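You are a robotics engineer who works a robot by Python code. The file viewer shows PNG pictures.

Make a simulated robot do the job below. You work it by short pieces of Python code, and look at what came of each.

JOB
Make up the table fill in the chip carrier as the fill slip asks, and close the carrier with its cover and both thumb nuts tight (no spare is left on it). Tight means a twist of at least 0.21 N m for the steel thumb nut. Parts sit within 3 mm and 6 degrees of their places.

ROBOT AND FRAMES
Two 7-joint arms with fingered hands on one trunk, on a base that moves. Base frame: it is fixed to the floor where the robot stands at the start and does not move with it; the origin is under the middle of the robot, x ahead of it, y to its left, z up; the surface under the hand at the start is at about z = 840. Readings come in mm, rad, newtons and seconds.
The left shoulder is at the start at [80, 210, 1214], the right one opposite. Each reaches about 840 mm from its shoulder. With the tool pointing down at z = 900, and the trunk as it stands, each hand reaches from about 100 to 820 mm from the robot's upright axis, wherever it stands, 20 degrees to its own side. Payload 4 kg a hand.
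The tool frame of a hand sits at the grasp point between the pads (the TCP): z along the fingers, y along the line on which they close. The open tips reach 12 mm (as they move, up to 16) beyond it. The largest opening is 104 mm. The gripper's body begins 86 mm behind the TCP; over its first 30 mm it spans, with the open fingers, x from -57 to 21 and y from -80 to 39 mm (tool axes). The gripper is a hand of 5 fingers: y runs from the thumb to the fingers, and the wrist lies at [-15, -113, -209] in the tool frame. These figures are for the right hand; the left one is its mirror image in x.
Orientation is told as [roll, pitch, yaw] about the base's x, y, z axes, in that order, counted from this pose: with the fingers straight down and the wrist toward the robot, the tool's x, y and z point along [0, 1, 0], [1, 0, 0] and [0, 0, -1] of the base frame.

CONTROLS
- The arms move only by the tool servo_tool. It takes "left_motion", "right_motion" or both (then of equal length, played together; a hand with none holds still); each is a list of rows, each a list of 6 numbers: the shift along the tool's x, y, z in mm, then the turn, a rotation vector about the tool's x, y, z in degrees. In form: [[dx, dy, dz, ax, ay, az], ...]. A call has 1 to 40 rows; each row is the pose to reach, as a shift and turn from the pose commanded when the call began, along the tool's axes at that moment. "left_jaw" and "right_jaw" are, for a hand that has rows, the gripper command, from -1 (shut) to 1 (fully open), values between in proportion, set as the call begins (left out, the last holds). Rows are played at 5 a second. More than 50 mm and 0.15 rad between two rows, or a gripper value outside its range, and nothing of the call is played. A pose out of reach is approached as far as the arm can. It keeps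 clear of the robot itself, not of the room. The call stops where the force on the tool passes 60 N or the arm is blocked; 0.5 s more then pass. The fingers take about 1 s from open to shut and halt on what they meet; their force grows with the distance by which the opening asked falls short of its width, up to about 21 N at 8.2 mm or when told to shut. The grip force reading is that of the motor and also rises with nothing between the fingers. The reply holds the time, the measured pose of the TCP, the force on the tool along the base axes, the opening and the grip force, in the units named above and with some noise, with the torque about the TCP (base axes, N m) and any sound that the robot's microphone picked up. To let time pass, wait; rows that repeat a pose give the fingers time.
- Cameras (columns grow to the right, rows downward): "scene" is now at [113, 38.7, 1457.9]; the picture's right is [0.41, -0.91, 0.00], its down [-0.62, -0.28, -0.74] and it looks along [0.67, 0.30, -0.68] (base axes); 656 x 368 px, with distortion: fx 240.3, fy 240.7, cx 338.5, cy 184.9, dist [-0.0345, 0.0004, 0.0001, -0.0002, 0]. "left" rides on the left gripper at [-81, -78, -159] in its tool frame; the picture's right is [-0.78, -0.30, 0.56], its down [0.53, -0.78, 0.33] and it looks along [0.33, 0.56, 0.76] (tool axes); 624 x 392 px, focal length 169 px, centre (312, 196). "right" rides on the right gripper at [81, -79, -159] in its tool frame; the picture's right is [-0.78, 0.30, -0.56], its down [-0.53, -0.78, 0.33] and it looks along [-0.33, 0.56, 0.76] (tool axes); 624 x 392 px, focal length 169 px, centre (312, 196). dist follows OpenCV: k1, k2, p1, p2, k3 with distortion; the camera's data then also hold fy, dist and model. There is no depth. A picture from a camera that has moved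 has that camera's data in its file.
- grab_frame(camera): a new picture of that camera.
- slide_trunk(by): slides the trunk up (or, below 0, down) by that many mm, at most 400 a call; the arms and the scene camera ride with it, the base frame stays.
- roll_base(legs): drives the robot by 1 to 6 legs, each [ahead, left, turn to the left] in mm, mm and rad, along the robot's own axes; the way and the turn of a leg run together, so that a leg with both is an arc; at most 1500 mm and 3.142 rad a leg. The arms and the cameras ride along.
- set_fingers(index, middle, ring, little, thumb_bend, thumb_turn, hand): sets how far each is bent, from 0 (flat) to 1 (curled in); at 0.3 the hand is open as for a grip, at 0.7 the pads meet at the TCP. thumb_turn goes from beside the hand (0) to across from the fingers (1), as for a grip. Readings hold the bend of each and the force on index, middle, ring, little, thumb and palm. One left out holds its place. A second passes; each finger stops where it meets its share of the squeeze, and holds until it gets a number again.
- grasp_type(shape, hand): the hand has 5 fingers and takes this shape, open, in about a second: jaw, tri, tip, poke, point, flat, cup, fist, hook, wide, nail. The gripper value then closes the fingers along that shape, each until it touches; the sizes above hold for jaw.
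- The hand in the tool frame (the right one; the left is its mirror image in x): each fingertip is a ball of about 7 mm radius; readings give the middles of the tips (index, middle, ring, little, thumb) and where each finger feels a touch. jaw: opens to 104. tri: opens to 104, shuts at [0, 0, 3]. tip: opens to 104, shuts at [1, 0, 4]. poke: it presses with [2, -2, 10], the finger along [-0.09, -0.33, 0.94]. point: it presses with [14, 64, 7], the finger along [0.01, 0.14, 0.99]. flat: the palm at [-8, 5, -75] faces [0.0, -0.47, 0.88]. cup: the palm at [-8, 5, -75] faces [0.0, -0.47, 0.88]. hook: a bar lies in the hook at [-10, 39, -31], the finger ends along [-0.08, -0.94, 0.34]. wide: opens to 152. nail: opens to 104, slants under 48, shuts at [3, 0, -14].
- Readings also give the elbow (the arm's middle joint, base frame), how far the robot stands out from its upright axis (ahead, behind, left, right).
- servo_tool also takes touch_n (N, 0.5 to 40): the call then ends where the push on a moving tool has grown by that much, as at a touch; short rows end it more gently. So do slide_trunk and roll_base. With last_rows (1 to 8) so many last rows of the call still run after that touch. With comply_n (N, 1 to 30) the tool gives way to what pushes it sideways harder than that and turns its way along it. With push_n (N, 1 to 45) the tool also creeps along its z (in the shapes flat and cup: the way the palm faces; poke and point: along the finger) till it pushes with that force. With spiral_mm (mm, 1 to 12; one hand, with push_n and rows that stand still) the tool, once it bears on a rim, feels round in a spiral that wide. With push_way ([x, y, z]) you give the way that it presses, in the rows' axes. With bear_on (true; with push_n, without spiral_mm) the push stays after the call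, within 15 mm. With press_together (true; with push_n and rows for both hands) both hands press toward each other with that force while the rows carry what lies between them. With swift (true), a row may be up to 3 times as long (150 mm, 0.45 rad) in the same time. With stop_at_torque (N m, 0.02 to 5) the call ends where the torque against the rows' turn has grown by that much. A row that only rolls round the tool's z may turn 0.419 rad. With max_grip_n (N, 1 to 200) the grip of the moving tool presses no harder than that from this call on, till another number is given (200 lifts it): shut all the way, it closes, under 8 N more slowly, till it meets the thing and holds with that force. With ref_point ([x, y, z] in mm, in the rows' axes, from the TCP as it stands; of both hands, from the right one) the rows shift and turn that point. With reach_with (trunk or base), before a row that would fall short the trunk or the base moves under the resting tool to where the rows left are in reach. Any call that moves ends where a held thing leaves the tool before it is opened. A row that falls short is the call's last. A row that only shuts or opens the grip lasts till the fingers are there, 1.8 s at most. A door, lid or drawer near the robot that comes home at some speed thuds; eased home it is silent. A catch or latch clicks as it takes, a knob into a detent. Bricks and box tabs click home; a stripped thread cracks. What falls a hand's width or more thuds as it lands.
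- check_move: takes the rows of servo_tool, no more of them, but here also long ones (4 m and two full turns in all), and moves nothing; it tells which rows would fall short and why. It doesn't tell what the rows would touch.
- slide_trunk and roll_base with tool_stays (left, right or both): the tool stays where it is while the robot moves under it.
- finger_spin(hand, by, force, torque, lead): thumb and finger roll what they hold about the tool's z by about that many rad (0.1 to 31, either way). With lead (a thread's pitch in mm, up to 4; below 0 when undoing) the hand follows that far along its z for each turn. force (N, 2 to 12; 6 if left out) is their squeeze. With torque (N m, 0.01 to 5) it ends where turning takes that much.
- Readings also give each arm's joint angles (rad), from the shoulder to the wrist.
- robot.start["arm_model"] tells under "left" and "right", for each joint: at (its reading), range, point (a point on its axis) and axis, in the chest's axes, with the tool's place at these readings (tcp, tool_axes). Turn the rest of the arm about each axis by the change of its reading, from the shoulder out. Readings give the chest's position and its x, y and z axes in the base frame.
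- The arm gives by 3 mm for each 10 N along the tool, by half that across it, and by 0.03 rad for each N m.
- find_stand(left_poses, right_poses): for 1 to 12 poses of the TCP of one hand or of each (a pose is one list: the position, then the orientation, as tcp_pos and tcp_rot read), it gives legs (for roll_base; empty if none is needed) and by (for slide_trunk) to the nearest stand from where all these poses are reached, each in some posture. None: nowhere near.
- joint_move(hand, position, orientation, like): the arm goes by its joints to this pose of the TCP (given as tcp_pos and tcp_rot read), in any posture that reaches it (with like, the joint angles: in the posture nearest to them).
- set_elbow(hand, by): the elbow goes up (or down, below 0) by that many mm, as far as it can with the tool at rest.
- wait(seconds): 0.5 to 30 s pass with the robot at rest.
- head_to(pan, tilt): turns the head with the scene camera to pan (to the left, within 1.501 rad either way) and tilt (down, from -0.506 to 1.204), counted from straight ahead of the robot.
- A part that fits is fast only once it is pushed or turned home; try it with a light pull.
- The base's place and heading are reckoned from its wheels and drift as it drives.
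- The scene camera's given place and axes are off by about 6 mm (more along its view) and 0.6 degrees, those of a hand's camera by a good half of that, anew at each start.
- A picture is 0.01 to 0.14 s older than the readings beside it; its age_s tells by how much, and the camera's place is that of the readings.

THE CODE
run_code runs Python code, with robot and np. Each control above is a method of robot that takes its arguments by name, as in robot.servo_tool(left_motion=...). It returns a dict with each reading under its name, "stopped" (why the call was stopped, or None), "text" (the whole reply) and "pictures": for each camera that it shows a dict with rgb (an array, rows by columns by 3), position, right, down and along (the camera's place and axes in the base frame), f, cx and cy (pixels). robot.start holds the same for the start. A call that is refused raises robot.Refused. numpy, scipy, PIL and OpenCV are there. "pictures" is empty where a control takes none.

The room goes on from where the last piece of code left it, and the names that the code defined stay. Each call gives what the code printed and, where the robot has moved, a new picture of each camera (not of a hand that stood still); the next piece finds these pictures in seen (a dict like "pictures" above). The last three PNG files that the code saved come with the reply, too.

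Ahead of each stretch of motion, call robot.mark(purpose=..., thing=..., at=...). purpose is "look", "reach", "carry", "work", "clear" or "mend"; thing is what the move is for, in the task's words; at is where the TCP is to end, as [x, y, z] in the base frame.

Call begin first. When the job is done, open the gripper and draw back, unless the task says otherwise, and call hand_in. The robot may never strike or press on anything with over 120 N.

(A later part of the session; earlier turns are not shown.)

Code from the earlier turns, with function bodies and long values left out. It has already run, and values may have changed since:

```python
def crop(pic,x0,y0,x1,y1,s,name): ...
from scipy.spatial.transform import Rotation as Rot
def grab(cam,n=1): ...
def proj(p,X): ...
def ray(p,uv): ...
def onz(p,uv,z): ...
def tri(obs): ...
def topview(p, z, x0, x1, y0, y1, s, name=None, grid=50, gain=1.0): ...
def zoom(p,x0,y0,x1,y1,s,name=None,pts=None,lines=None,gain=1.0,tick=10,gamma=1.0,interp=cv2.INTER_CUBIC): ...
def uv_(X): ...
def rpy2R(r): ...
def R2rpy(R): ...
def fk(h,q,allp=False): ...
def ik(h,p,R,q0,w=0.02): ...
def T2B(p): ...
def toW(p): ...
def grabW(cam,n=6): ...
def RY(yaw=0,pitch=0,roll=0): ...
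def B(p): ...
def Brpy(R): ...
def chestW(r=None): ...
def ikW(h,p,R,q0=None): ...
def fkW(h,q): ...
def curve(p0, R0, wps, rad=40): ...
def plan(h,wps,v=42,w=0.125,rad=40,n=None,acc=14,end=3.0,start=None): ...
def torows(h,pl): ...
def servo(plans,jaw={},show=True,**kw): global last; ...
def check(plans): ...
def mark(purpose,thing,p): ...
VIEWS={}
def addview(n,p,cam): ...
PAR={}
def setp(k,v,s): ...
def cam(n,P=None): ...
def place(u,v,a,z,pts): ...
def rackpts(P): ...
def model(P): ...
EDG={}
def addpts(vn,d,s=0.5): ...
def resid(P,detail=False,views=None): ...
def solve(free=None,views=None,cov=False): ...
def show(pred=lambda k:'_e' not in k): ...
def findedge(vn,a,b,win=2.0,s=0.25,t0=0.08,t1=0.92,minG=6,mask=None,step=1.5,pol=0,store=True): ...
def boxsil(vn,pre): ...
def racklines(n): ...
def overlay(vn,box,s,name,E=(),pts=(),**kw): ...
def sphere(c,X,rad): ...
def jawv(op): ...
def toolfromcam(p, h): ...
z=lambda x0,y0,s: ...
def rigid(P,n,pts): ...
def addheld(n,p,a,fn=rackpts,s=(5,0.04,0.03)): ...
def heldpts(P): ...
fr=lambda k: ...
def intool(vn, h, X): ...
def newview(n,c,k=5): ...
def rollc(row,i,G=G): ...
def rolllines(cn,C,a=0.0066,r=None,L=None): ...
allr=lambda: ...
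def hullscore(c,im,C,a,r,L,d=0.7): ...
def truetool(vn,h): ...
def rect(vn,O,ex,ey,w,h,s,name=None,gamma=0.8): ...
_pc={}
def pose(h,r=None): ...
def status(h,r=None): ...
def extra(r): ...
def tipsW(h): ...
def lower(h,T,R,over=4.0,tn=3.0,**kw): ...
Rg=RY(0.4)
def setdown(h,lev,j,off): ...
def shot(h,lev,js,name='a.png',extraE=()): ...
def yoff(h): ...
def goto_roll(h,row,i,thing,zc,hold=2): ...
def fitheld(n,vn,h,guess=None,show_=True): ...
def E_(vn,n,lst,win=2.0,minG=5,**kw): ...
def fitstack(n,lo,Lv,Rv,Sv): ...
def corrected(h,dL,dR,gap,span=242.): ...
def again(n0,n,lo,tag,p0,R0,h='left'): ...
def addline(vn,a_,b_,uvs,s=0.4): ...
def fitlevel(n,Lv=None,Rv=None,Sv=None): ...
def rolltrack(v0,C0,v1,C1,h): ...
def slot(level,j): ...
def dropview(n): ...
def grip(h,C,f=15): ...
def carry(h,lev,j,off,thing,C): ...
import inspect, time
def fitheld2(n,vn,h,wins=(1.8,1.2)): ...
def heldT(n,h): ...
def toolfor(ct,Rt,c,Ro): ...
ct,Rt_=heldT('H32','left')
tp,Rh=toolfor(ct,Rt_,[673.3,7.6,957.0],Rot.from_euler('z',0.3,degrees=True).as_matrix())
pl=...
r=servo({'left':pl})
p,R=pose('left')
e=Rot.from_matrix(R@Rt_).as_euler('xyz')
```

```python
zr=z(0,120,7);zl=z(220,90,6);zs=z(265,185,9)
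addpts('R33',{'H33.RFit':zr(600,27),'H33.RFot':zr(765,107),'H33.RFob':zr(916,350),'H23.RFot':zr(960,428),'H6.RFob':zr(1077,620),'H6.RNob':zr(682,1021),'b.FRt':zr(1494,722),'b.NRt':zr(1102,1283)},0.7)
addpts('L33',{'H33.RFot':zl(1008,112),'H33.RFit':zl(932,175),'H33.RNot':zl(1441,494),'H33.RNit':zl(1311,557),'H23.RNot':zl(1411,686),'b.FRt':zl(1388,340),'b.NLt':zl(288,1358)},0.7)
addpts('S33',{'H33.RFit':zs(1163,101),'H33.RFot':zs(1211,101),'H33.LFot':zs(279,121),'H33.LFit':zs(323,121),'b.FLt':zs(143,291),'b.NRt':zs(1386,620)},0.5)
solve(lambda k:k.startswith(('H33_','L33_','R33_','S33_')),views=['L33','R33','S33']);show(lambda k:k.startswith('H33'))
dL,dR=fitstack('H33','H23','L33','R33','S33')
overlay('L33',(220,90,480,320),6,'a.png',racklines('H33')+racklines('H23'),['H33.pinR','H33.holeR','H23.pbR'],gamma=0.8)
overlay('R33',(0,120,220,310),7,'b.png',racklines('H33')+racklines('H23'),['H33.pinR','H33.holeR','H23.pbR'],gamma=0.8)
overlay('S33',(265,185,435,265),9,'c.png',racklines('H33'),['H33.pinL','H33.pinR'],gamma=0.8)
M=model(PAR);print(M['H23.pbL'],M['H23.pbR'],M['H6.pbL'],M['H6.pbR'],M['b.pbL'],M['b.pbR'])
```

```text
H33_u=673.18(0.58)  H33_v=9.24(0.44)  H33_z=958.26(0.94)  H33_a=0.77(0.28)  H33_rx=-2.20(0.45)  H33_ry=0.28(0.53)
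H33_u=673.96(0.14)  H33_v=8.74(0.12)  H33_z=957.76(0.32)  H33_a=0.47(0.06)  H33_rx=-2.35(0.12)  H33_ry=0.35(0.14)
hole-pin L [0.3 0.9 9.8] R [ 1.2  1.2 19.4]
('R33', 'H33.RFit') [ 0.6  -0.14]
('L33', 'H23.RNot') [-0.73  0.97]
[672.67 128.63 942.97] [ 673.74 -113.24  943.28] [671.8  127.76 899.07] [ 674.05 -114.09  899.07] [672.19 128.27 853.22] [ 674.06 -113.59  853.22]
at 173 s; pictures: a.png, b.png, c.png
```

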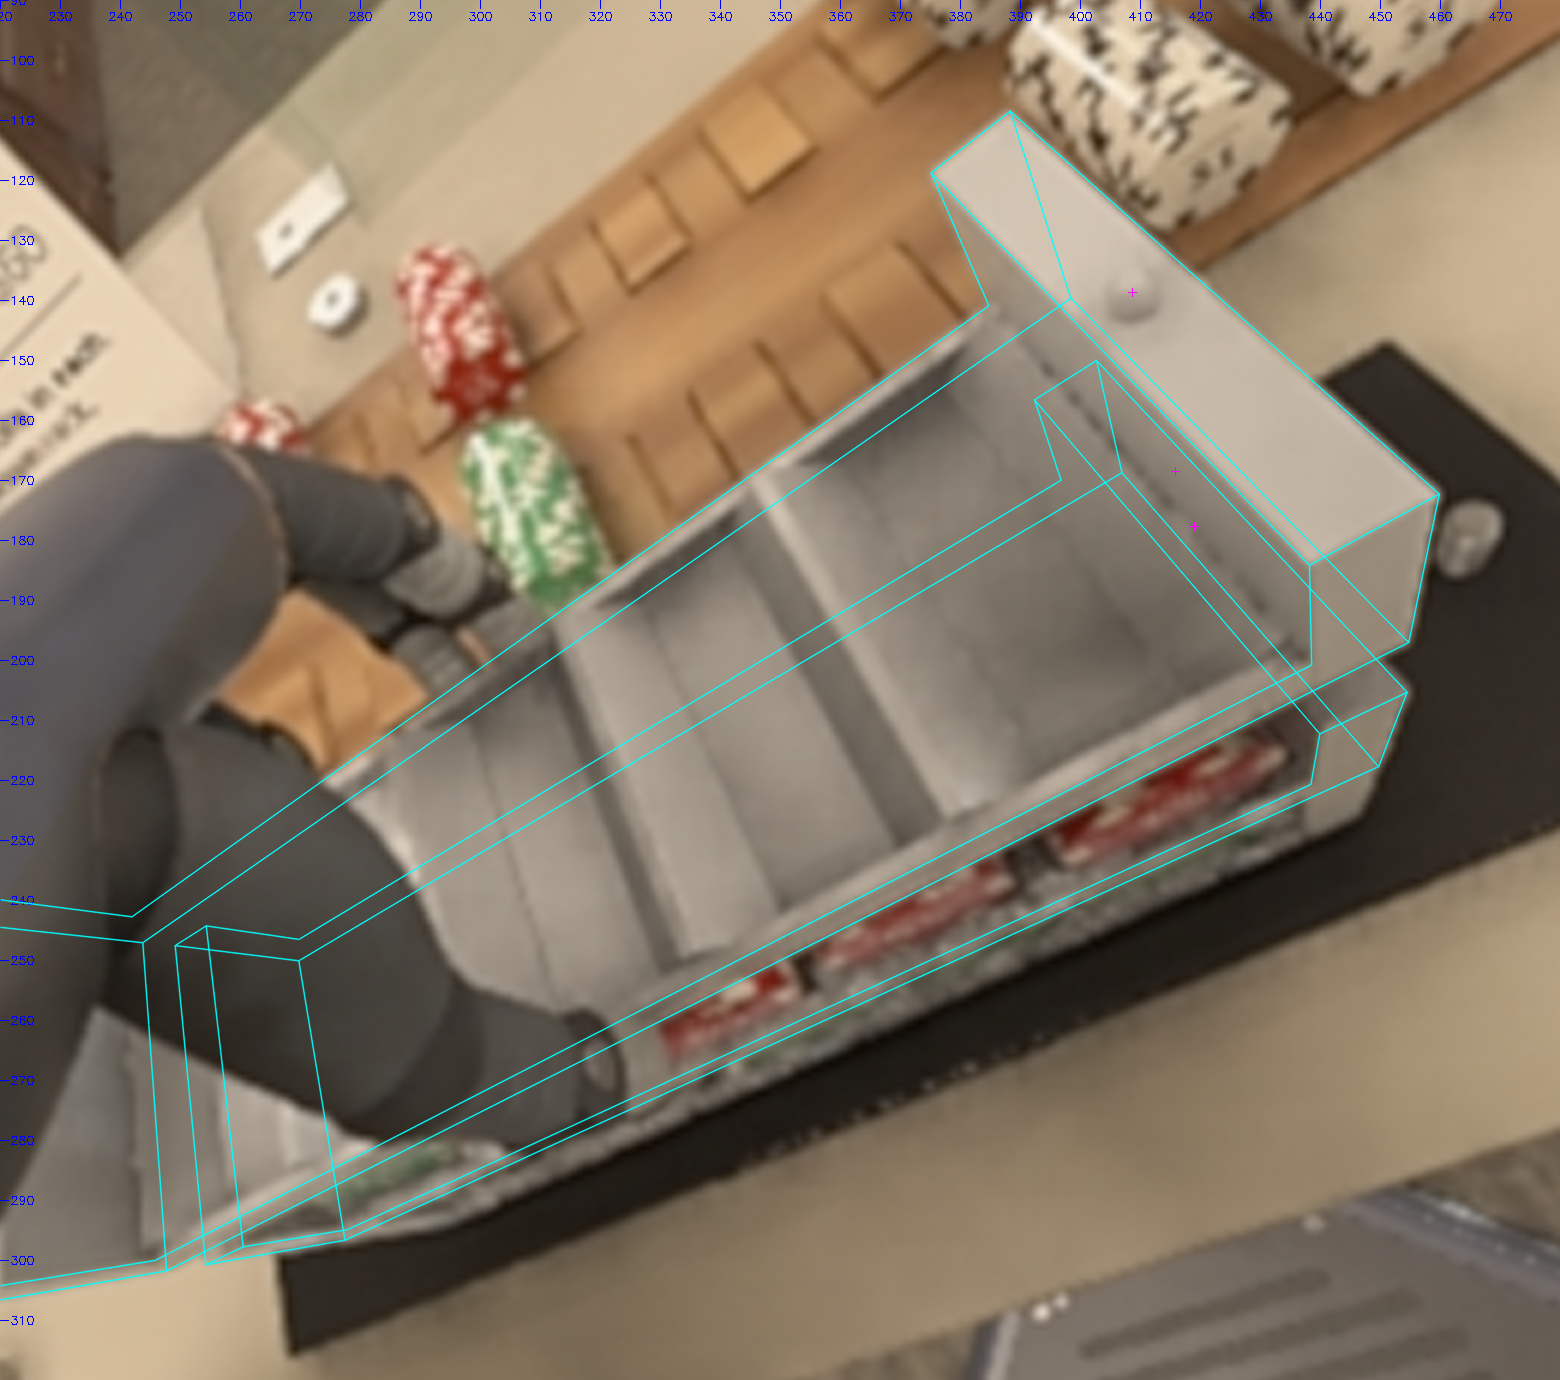

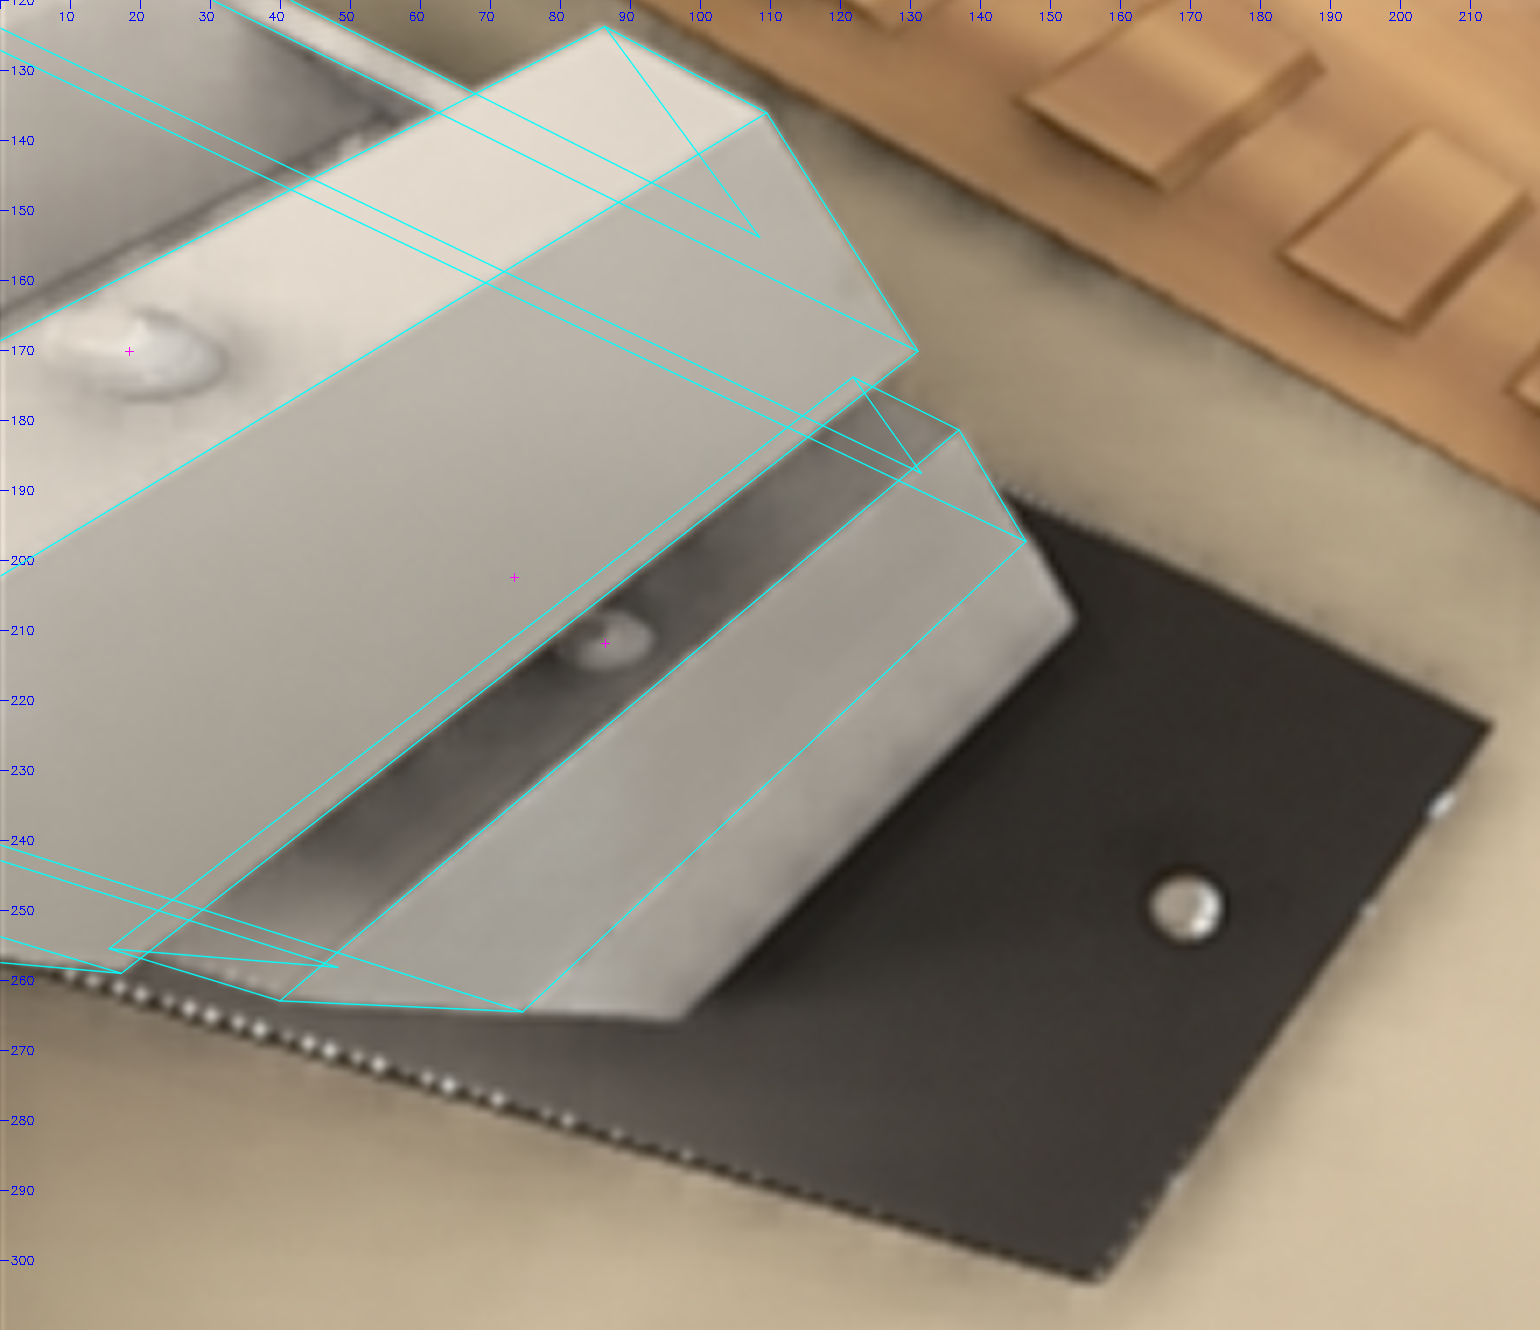

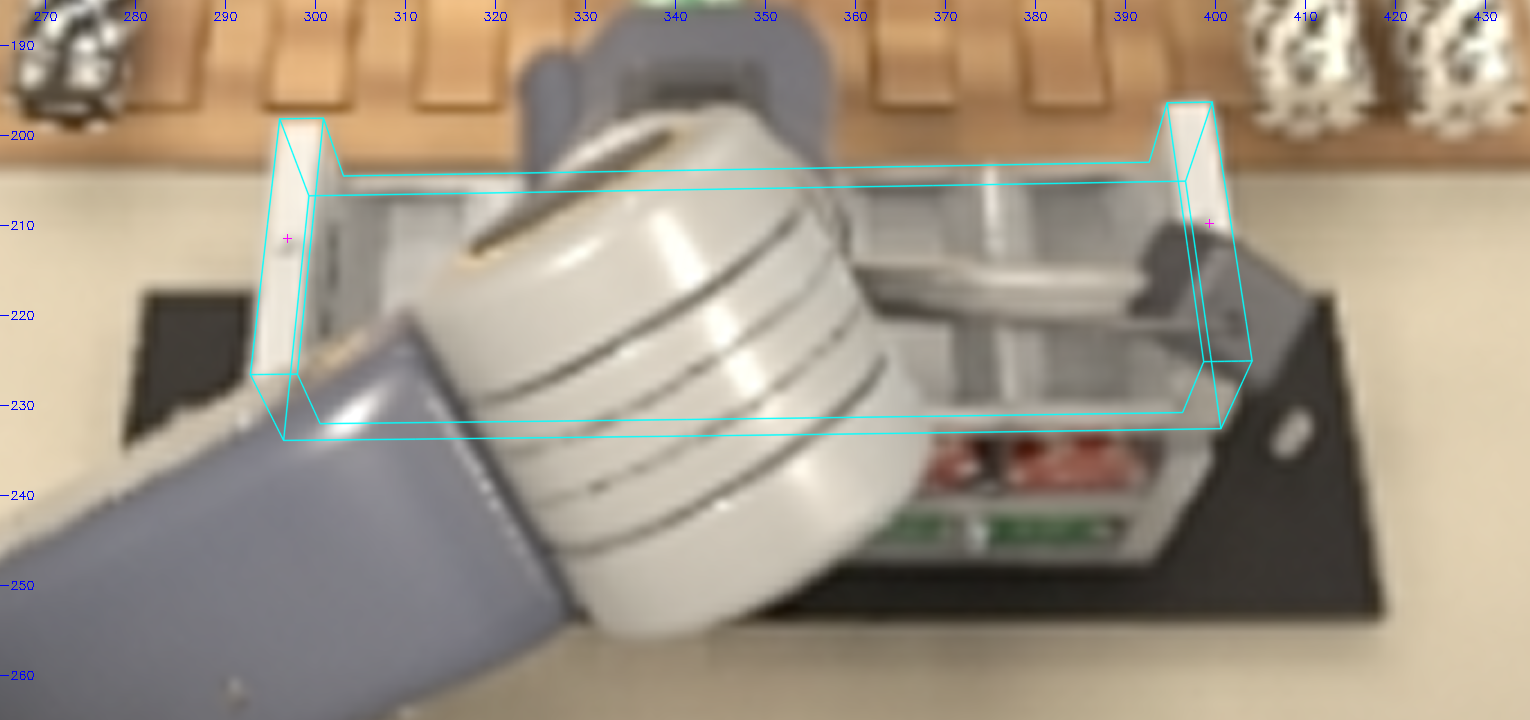

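```python
ct,Rt_=heldT('H33','left')
cg=(M['H23.pbL']+M['H23.pbR'])/2
tp,Rt=toolfor(ct,Rt_,cg+[0.1,0,7.5],Rot.from_euler('z',0.2,degrees=True).as_matrix());p,R=pose('left')
print(tp,np.degrees(R2rpy(Rt)))
Rm_=Rot.from_matrix(np.stack([R,Rt])).mean().as_matrix()
r=servo({'left':[(np.r_[tp[:2],p[2]-1],Rm_),(np.r_[tp[:2],p[2]-4],Rt),(tp,Rt)]})
time.sleep(0.3);_pc.clear()
dL,dR=again('H33','H34','H23','34',p,R)
overlay('L34',(200,255,320,320),12,'a.png',racklines('H34')+racklines('H23')+racklines('H6'),gamma=0.8)
zoom(VIEWS['L34'],200,255,320,320,12,'c.png',gamma=0.8)
overlay('R34',(0,120,220,310),7,'b.png',racklines('H34')+racklines('H23'),['H34.pinR','H34.holeR','H23.pbR'],gamma=0.8)
```

```text
[675.04   7.09 961.67] [ 0.74 -0.3   0.31]
t 173.6 rows 3 stopped None 
  left p=[674.2   5.5 961.5] rpy=[ 0.87 -0.31  0.15] rd=[-0.7 -0.3 -1.6] F=[-0.9  0.3 -1.5] T=[0.02 0.03 0.03] open=73.2 grip=10.0 ff=[5.3, 3.2, 0.1, 0.1, 8.5, 0.0] elbow=[ 500.  268. 1017.] touch=[[-9.4, 36.3, 4.3], [8.7, 36.3, 3.7], None, None, [-0.6, -39.6, 3.3]]
H34_u=673.53(0.15)  H34_v=6.80(0.13)  H34_z=949.16(0.36)  H34_a=-0.46(0.06)  H34_rx=0.00(0.14)  H34_ry=-0.06(0.16)
hole-pin L [ 1.8 -0.9  6.2] R [-1.2 -0.9  5.9]
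at 174 s; pictures: scene, left, a.png, c.png, b.png
```

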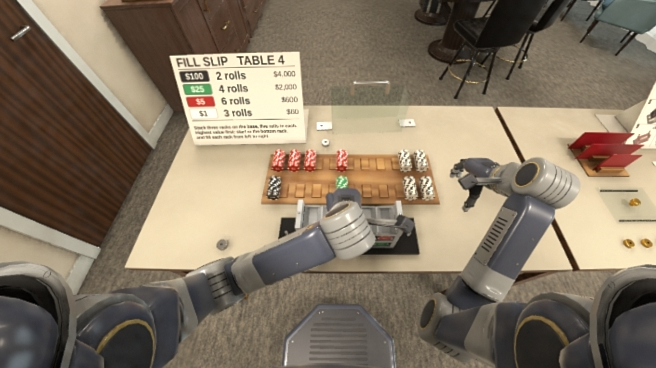

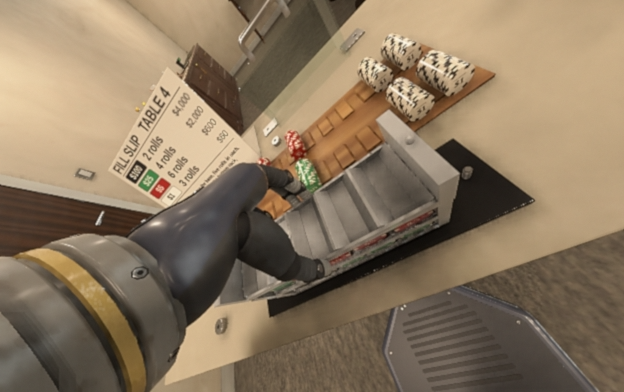

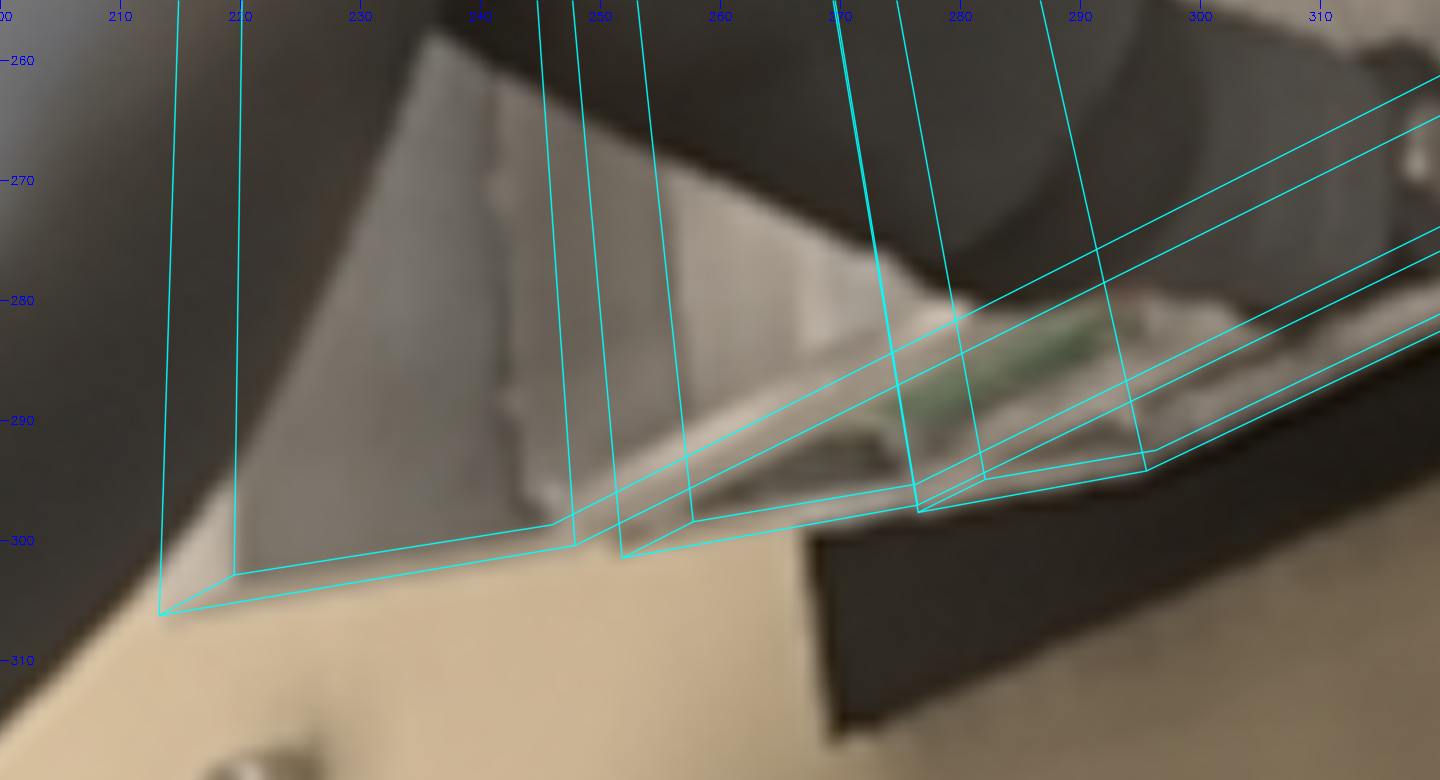

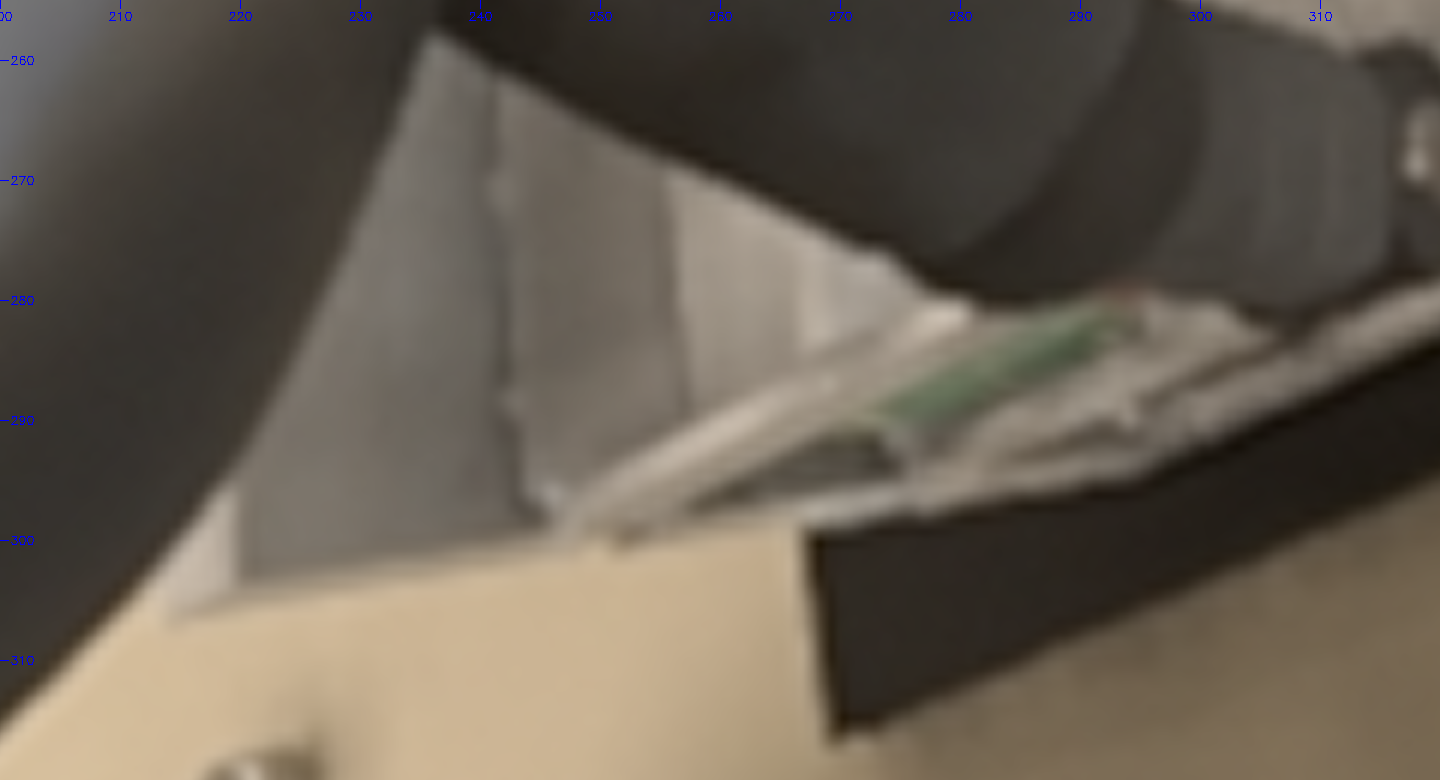

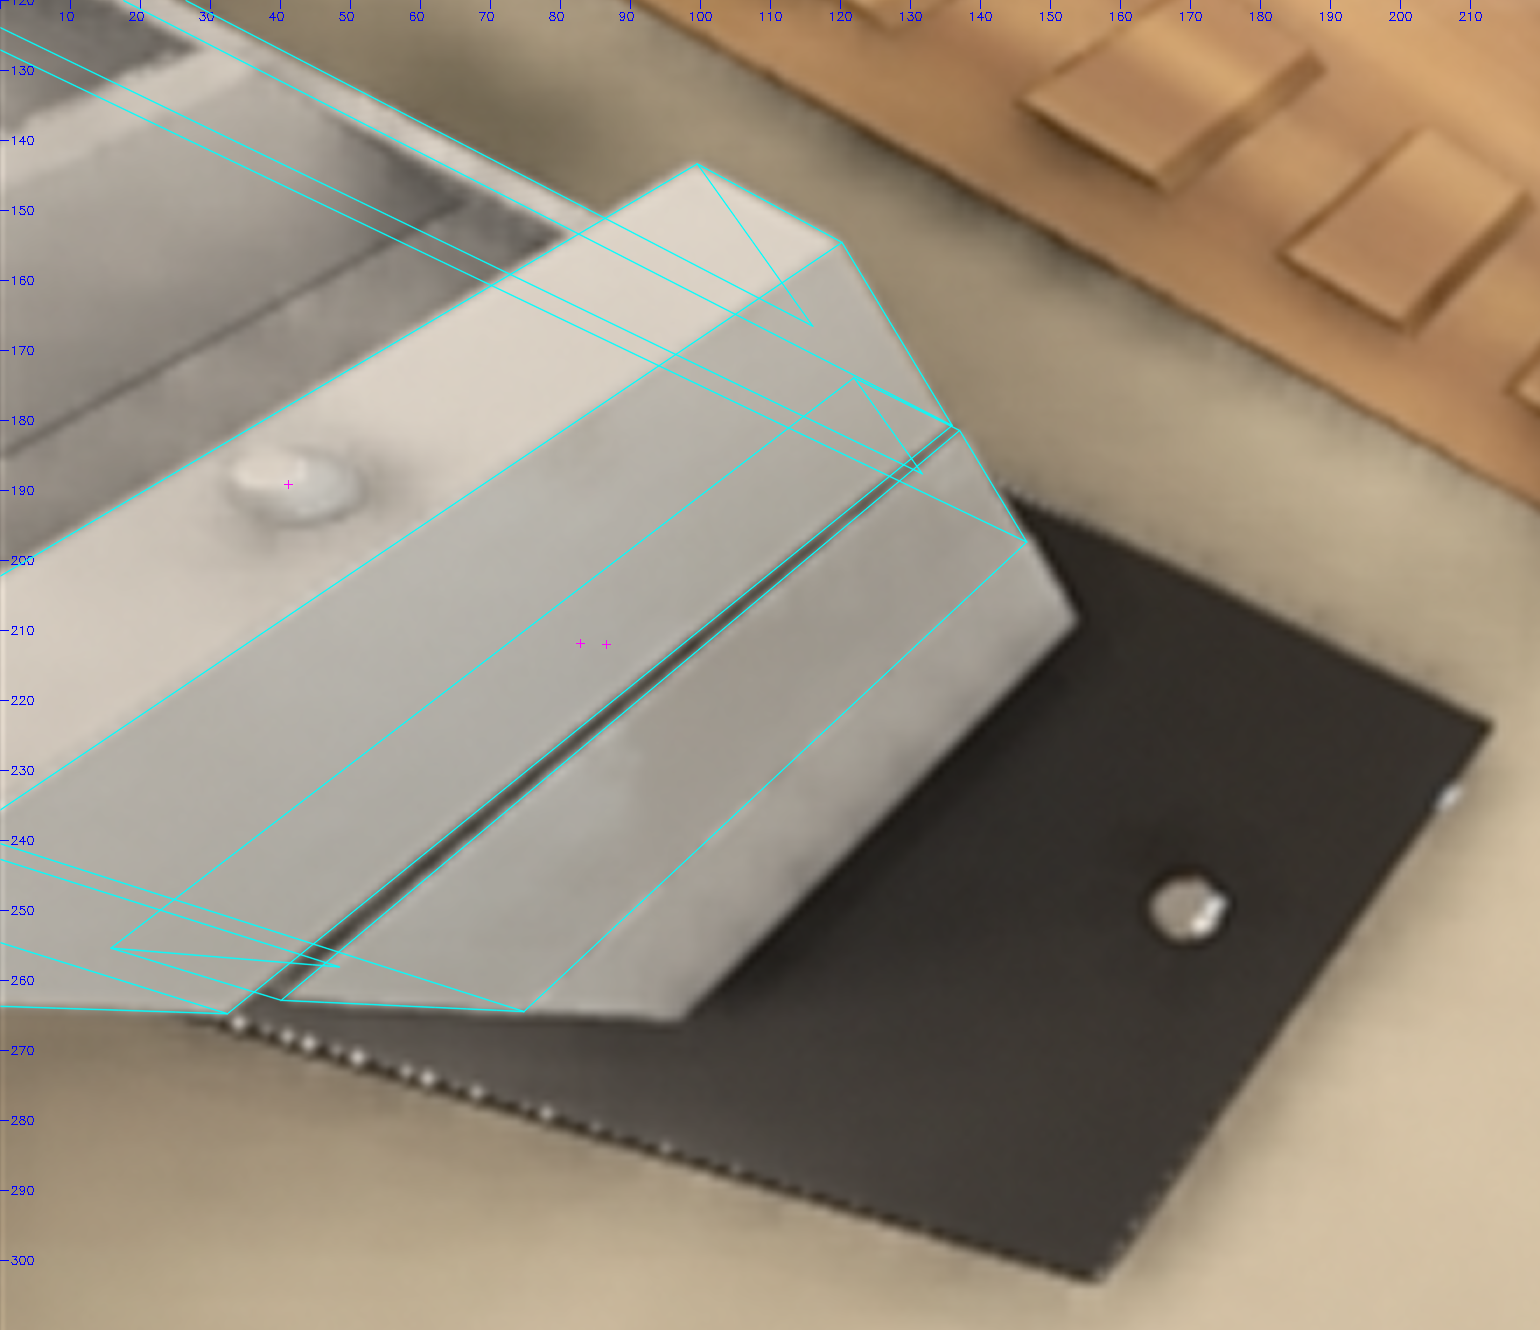

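```python
p,R=pose('left')
Rt=Rot.from_euler('z',0.55,degrees=True).as_matrix()@R;tp=p+[-0.1,0.8,0]
pl=[(np.r_[tp[:2],p[2]-d],Rt) for d in(0.0,0.3,1.2,2.5,4,5.5,7,8.5,10)]
r=servo({'left':pl},touch_n=3.5)
print('expected z',p[2]-6)
dL,dR=again('H34','H35','H23','35',p,R)
overlay('L35',(200,255,320,320),12,'a.png',[],gamma=0.8)
overlay('R35',(0,120,220,310),7,'b.png',[],gamma=0.8)
```

```text
t 175.8 rows 9 stopped stopped in row 9 (left hand): the force on the tool changed by as much as was asked; the commanded pose now lies on the row's line, as far along as the tool got 
  left p=[673.7   7.9 954.9] rpy=[ 0.83 -0.35  0.59] rd=[-0.1 -0.7  0.2] F=[ 0.1 -1.3  0. ] T=[0.   0.   0.05] open=72.9 grip=9.8 ff=[5.3, 3.1, 0.1, 0.0, 8.4, 0.0] elbow=[ 495.  270. 1013.] touch=[[-9.0, 35.6, 3.7], [8.8, 37.1, 3.9], None, None, [0.2, -38.6, 2.6]]
expected z 955.504744968
H35_u=673.58(0.14)  H35_v=7.91(0.12)  H35_z=942.52(0.34)  H35_a=-0.06(0.06)  H35_rx=-0.48(0.14)  H35_ry=-0.22(0.16)
hole-pin L [ 1.   0.2 -1.5] R [-0.3  0.2  0.3]
at 176 s; pictures: scene, left, a.png, b.png
```

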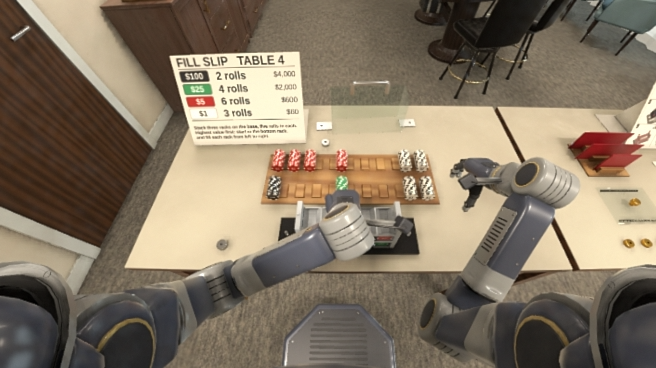

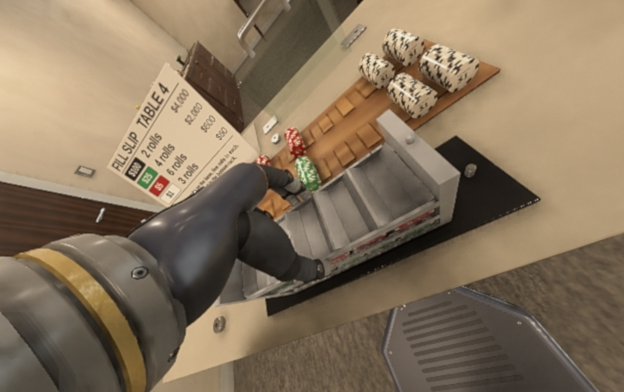

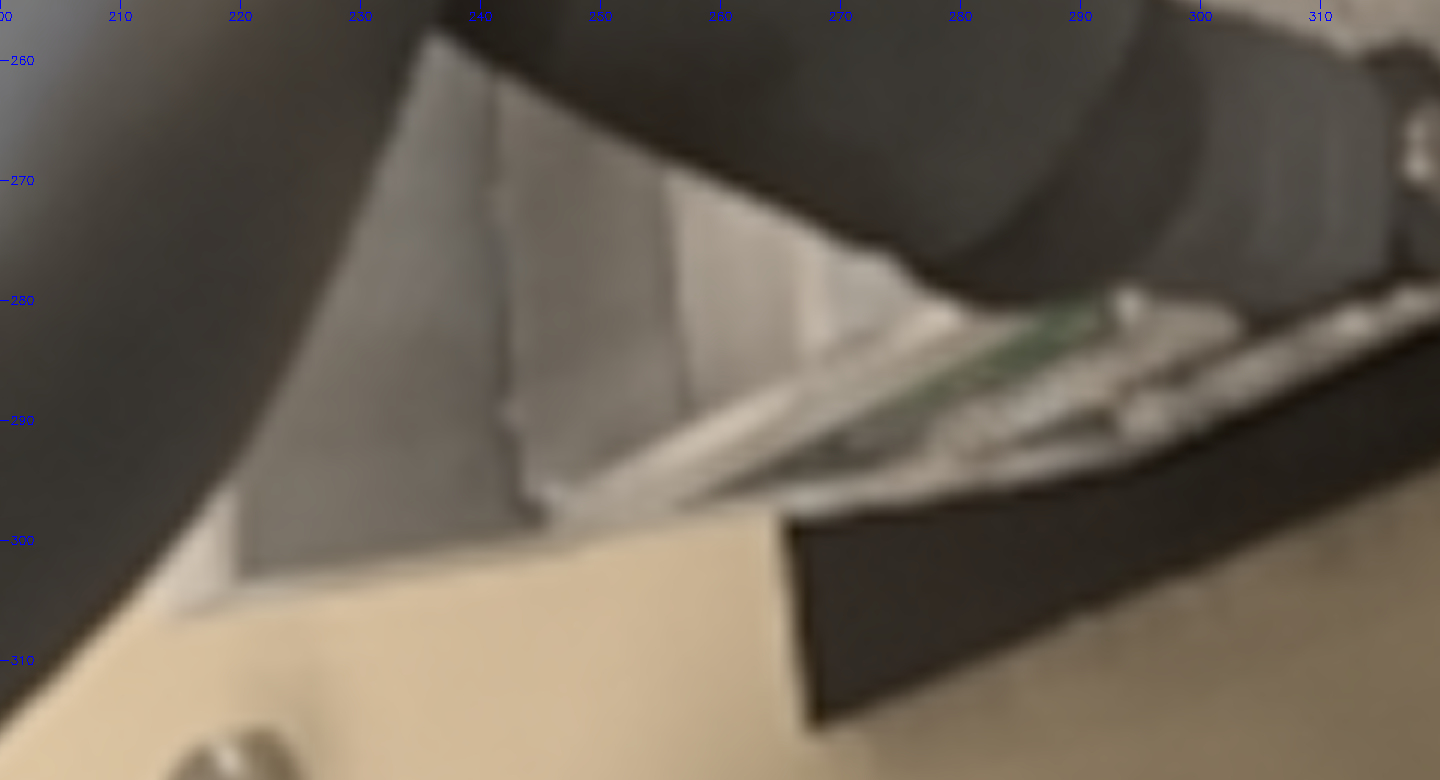

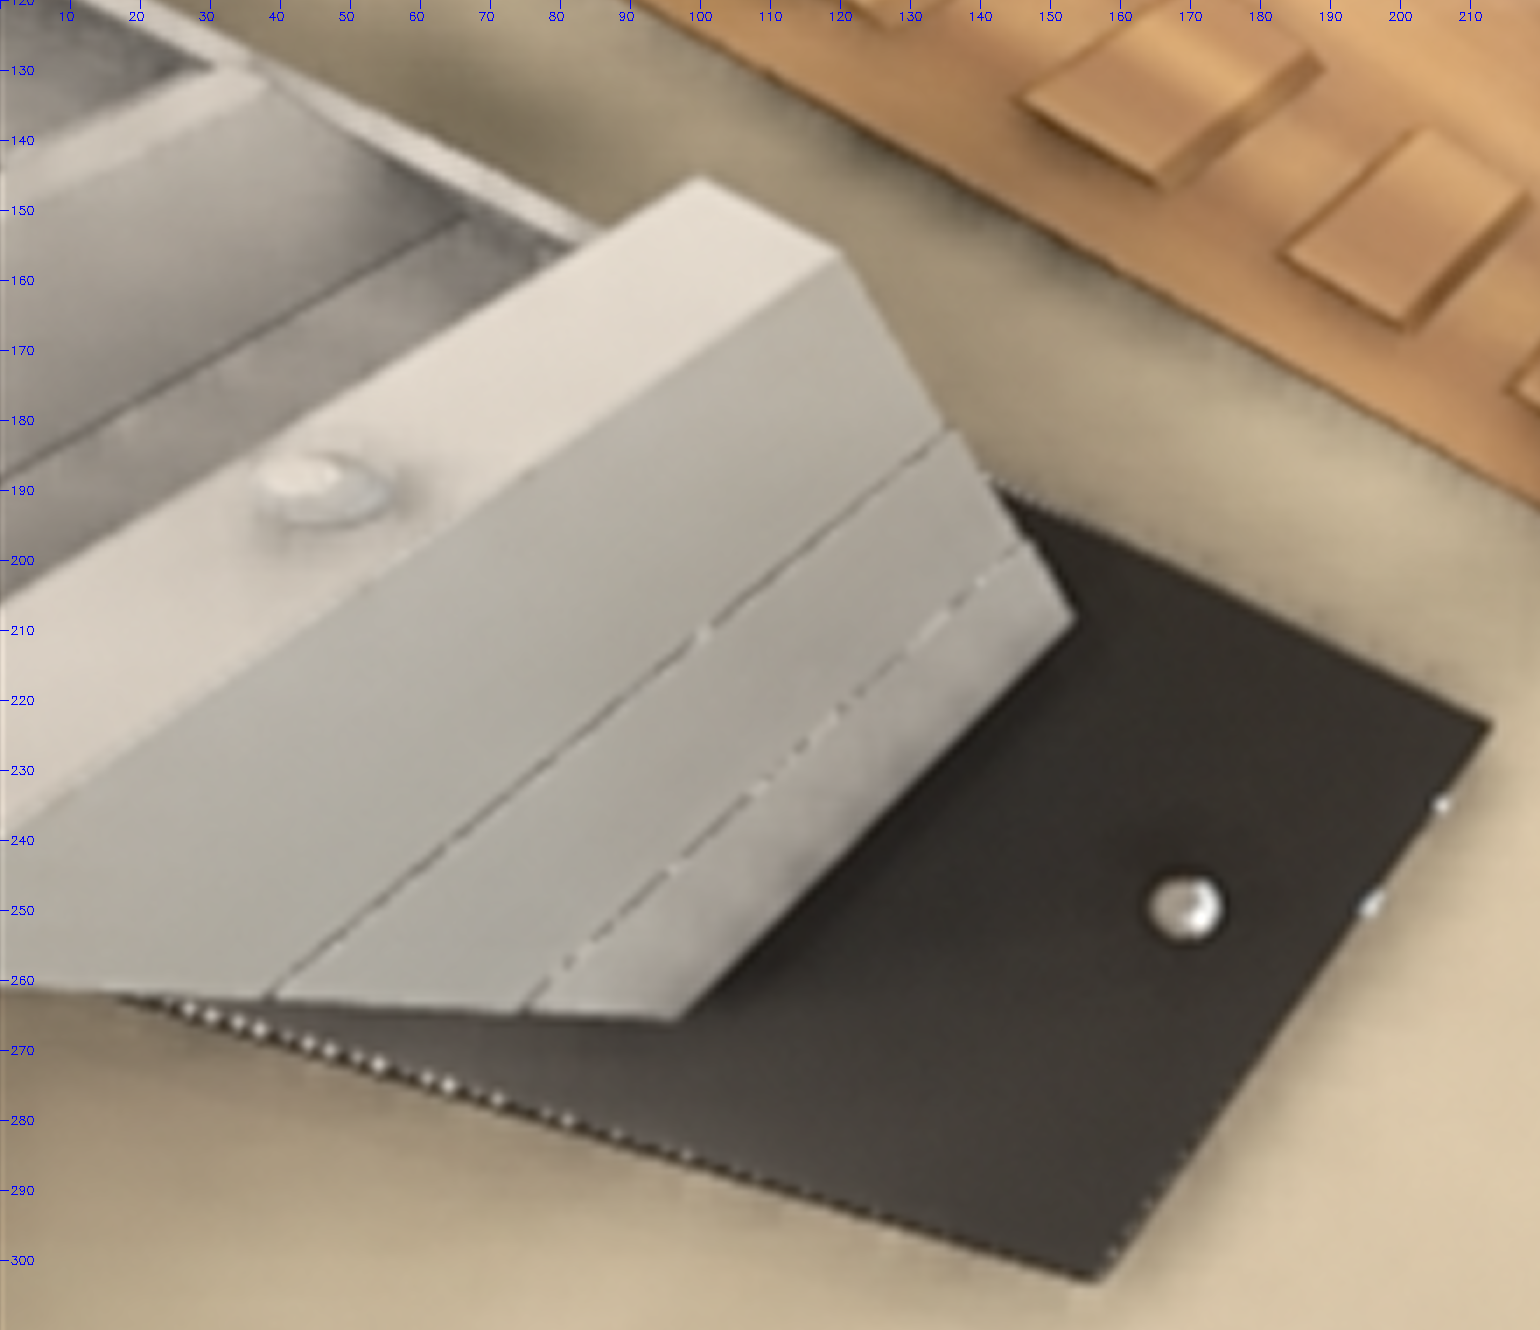

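```python
h='left';C=rollc(1,2);gp=C+[0,0,5.2];p,R=pose(h)
mark('reach','red roll',gp)
pl=[(p,R)]*3+plan(h,[(np.r_[p[:2],1012],Rg,25),([780,55,1012],Rg,45),(gp+[0,0,55],Rg,30),(gp,Rg)],v=38)
r=servo({h:pl},jaw={h:jawv(87)})
Lv,Rv,Sv=newview('L36','left',3),newview('R36','right',3),newview('S36','scene',3)
overlay('R36',(0,120,220,310),7,'b.png',racklines('H35'),gamma=0.8)
overlay('L36',(200,100,440,300),6,'a.png',rolllines(None,C,0.0)+[sphere(cam('L36'),X,6.3) for X in tipsW('left')[[0,1,4]]],gamma=0.8)
```

```text
t 180.6 rows 17 stopped None 
  left p=[934.7 134.4 873.9] rpy=[ 0.34 -0.31  0.66] rd=[-0.9 -0.6 -1.3] F=[-0.6  0.4  0.2] T=[-0.02 -0.03  0.  ] open=88.9 grip=0.1 ff=[0.1, 0.1, 0.0, 0.0, 0.0, 0.1] elbow=[ 562.  300. 1055.] touch=None
at 181 s; pictures: scene, left, b.png, a.png
```

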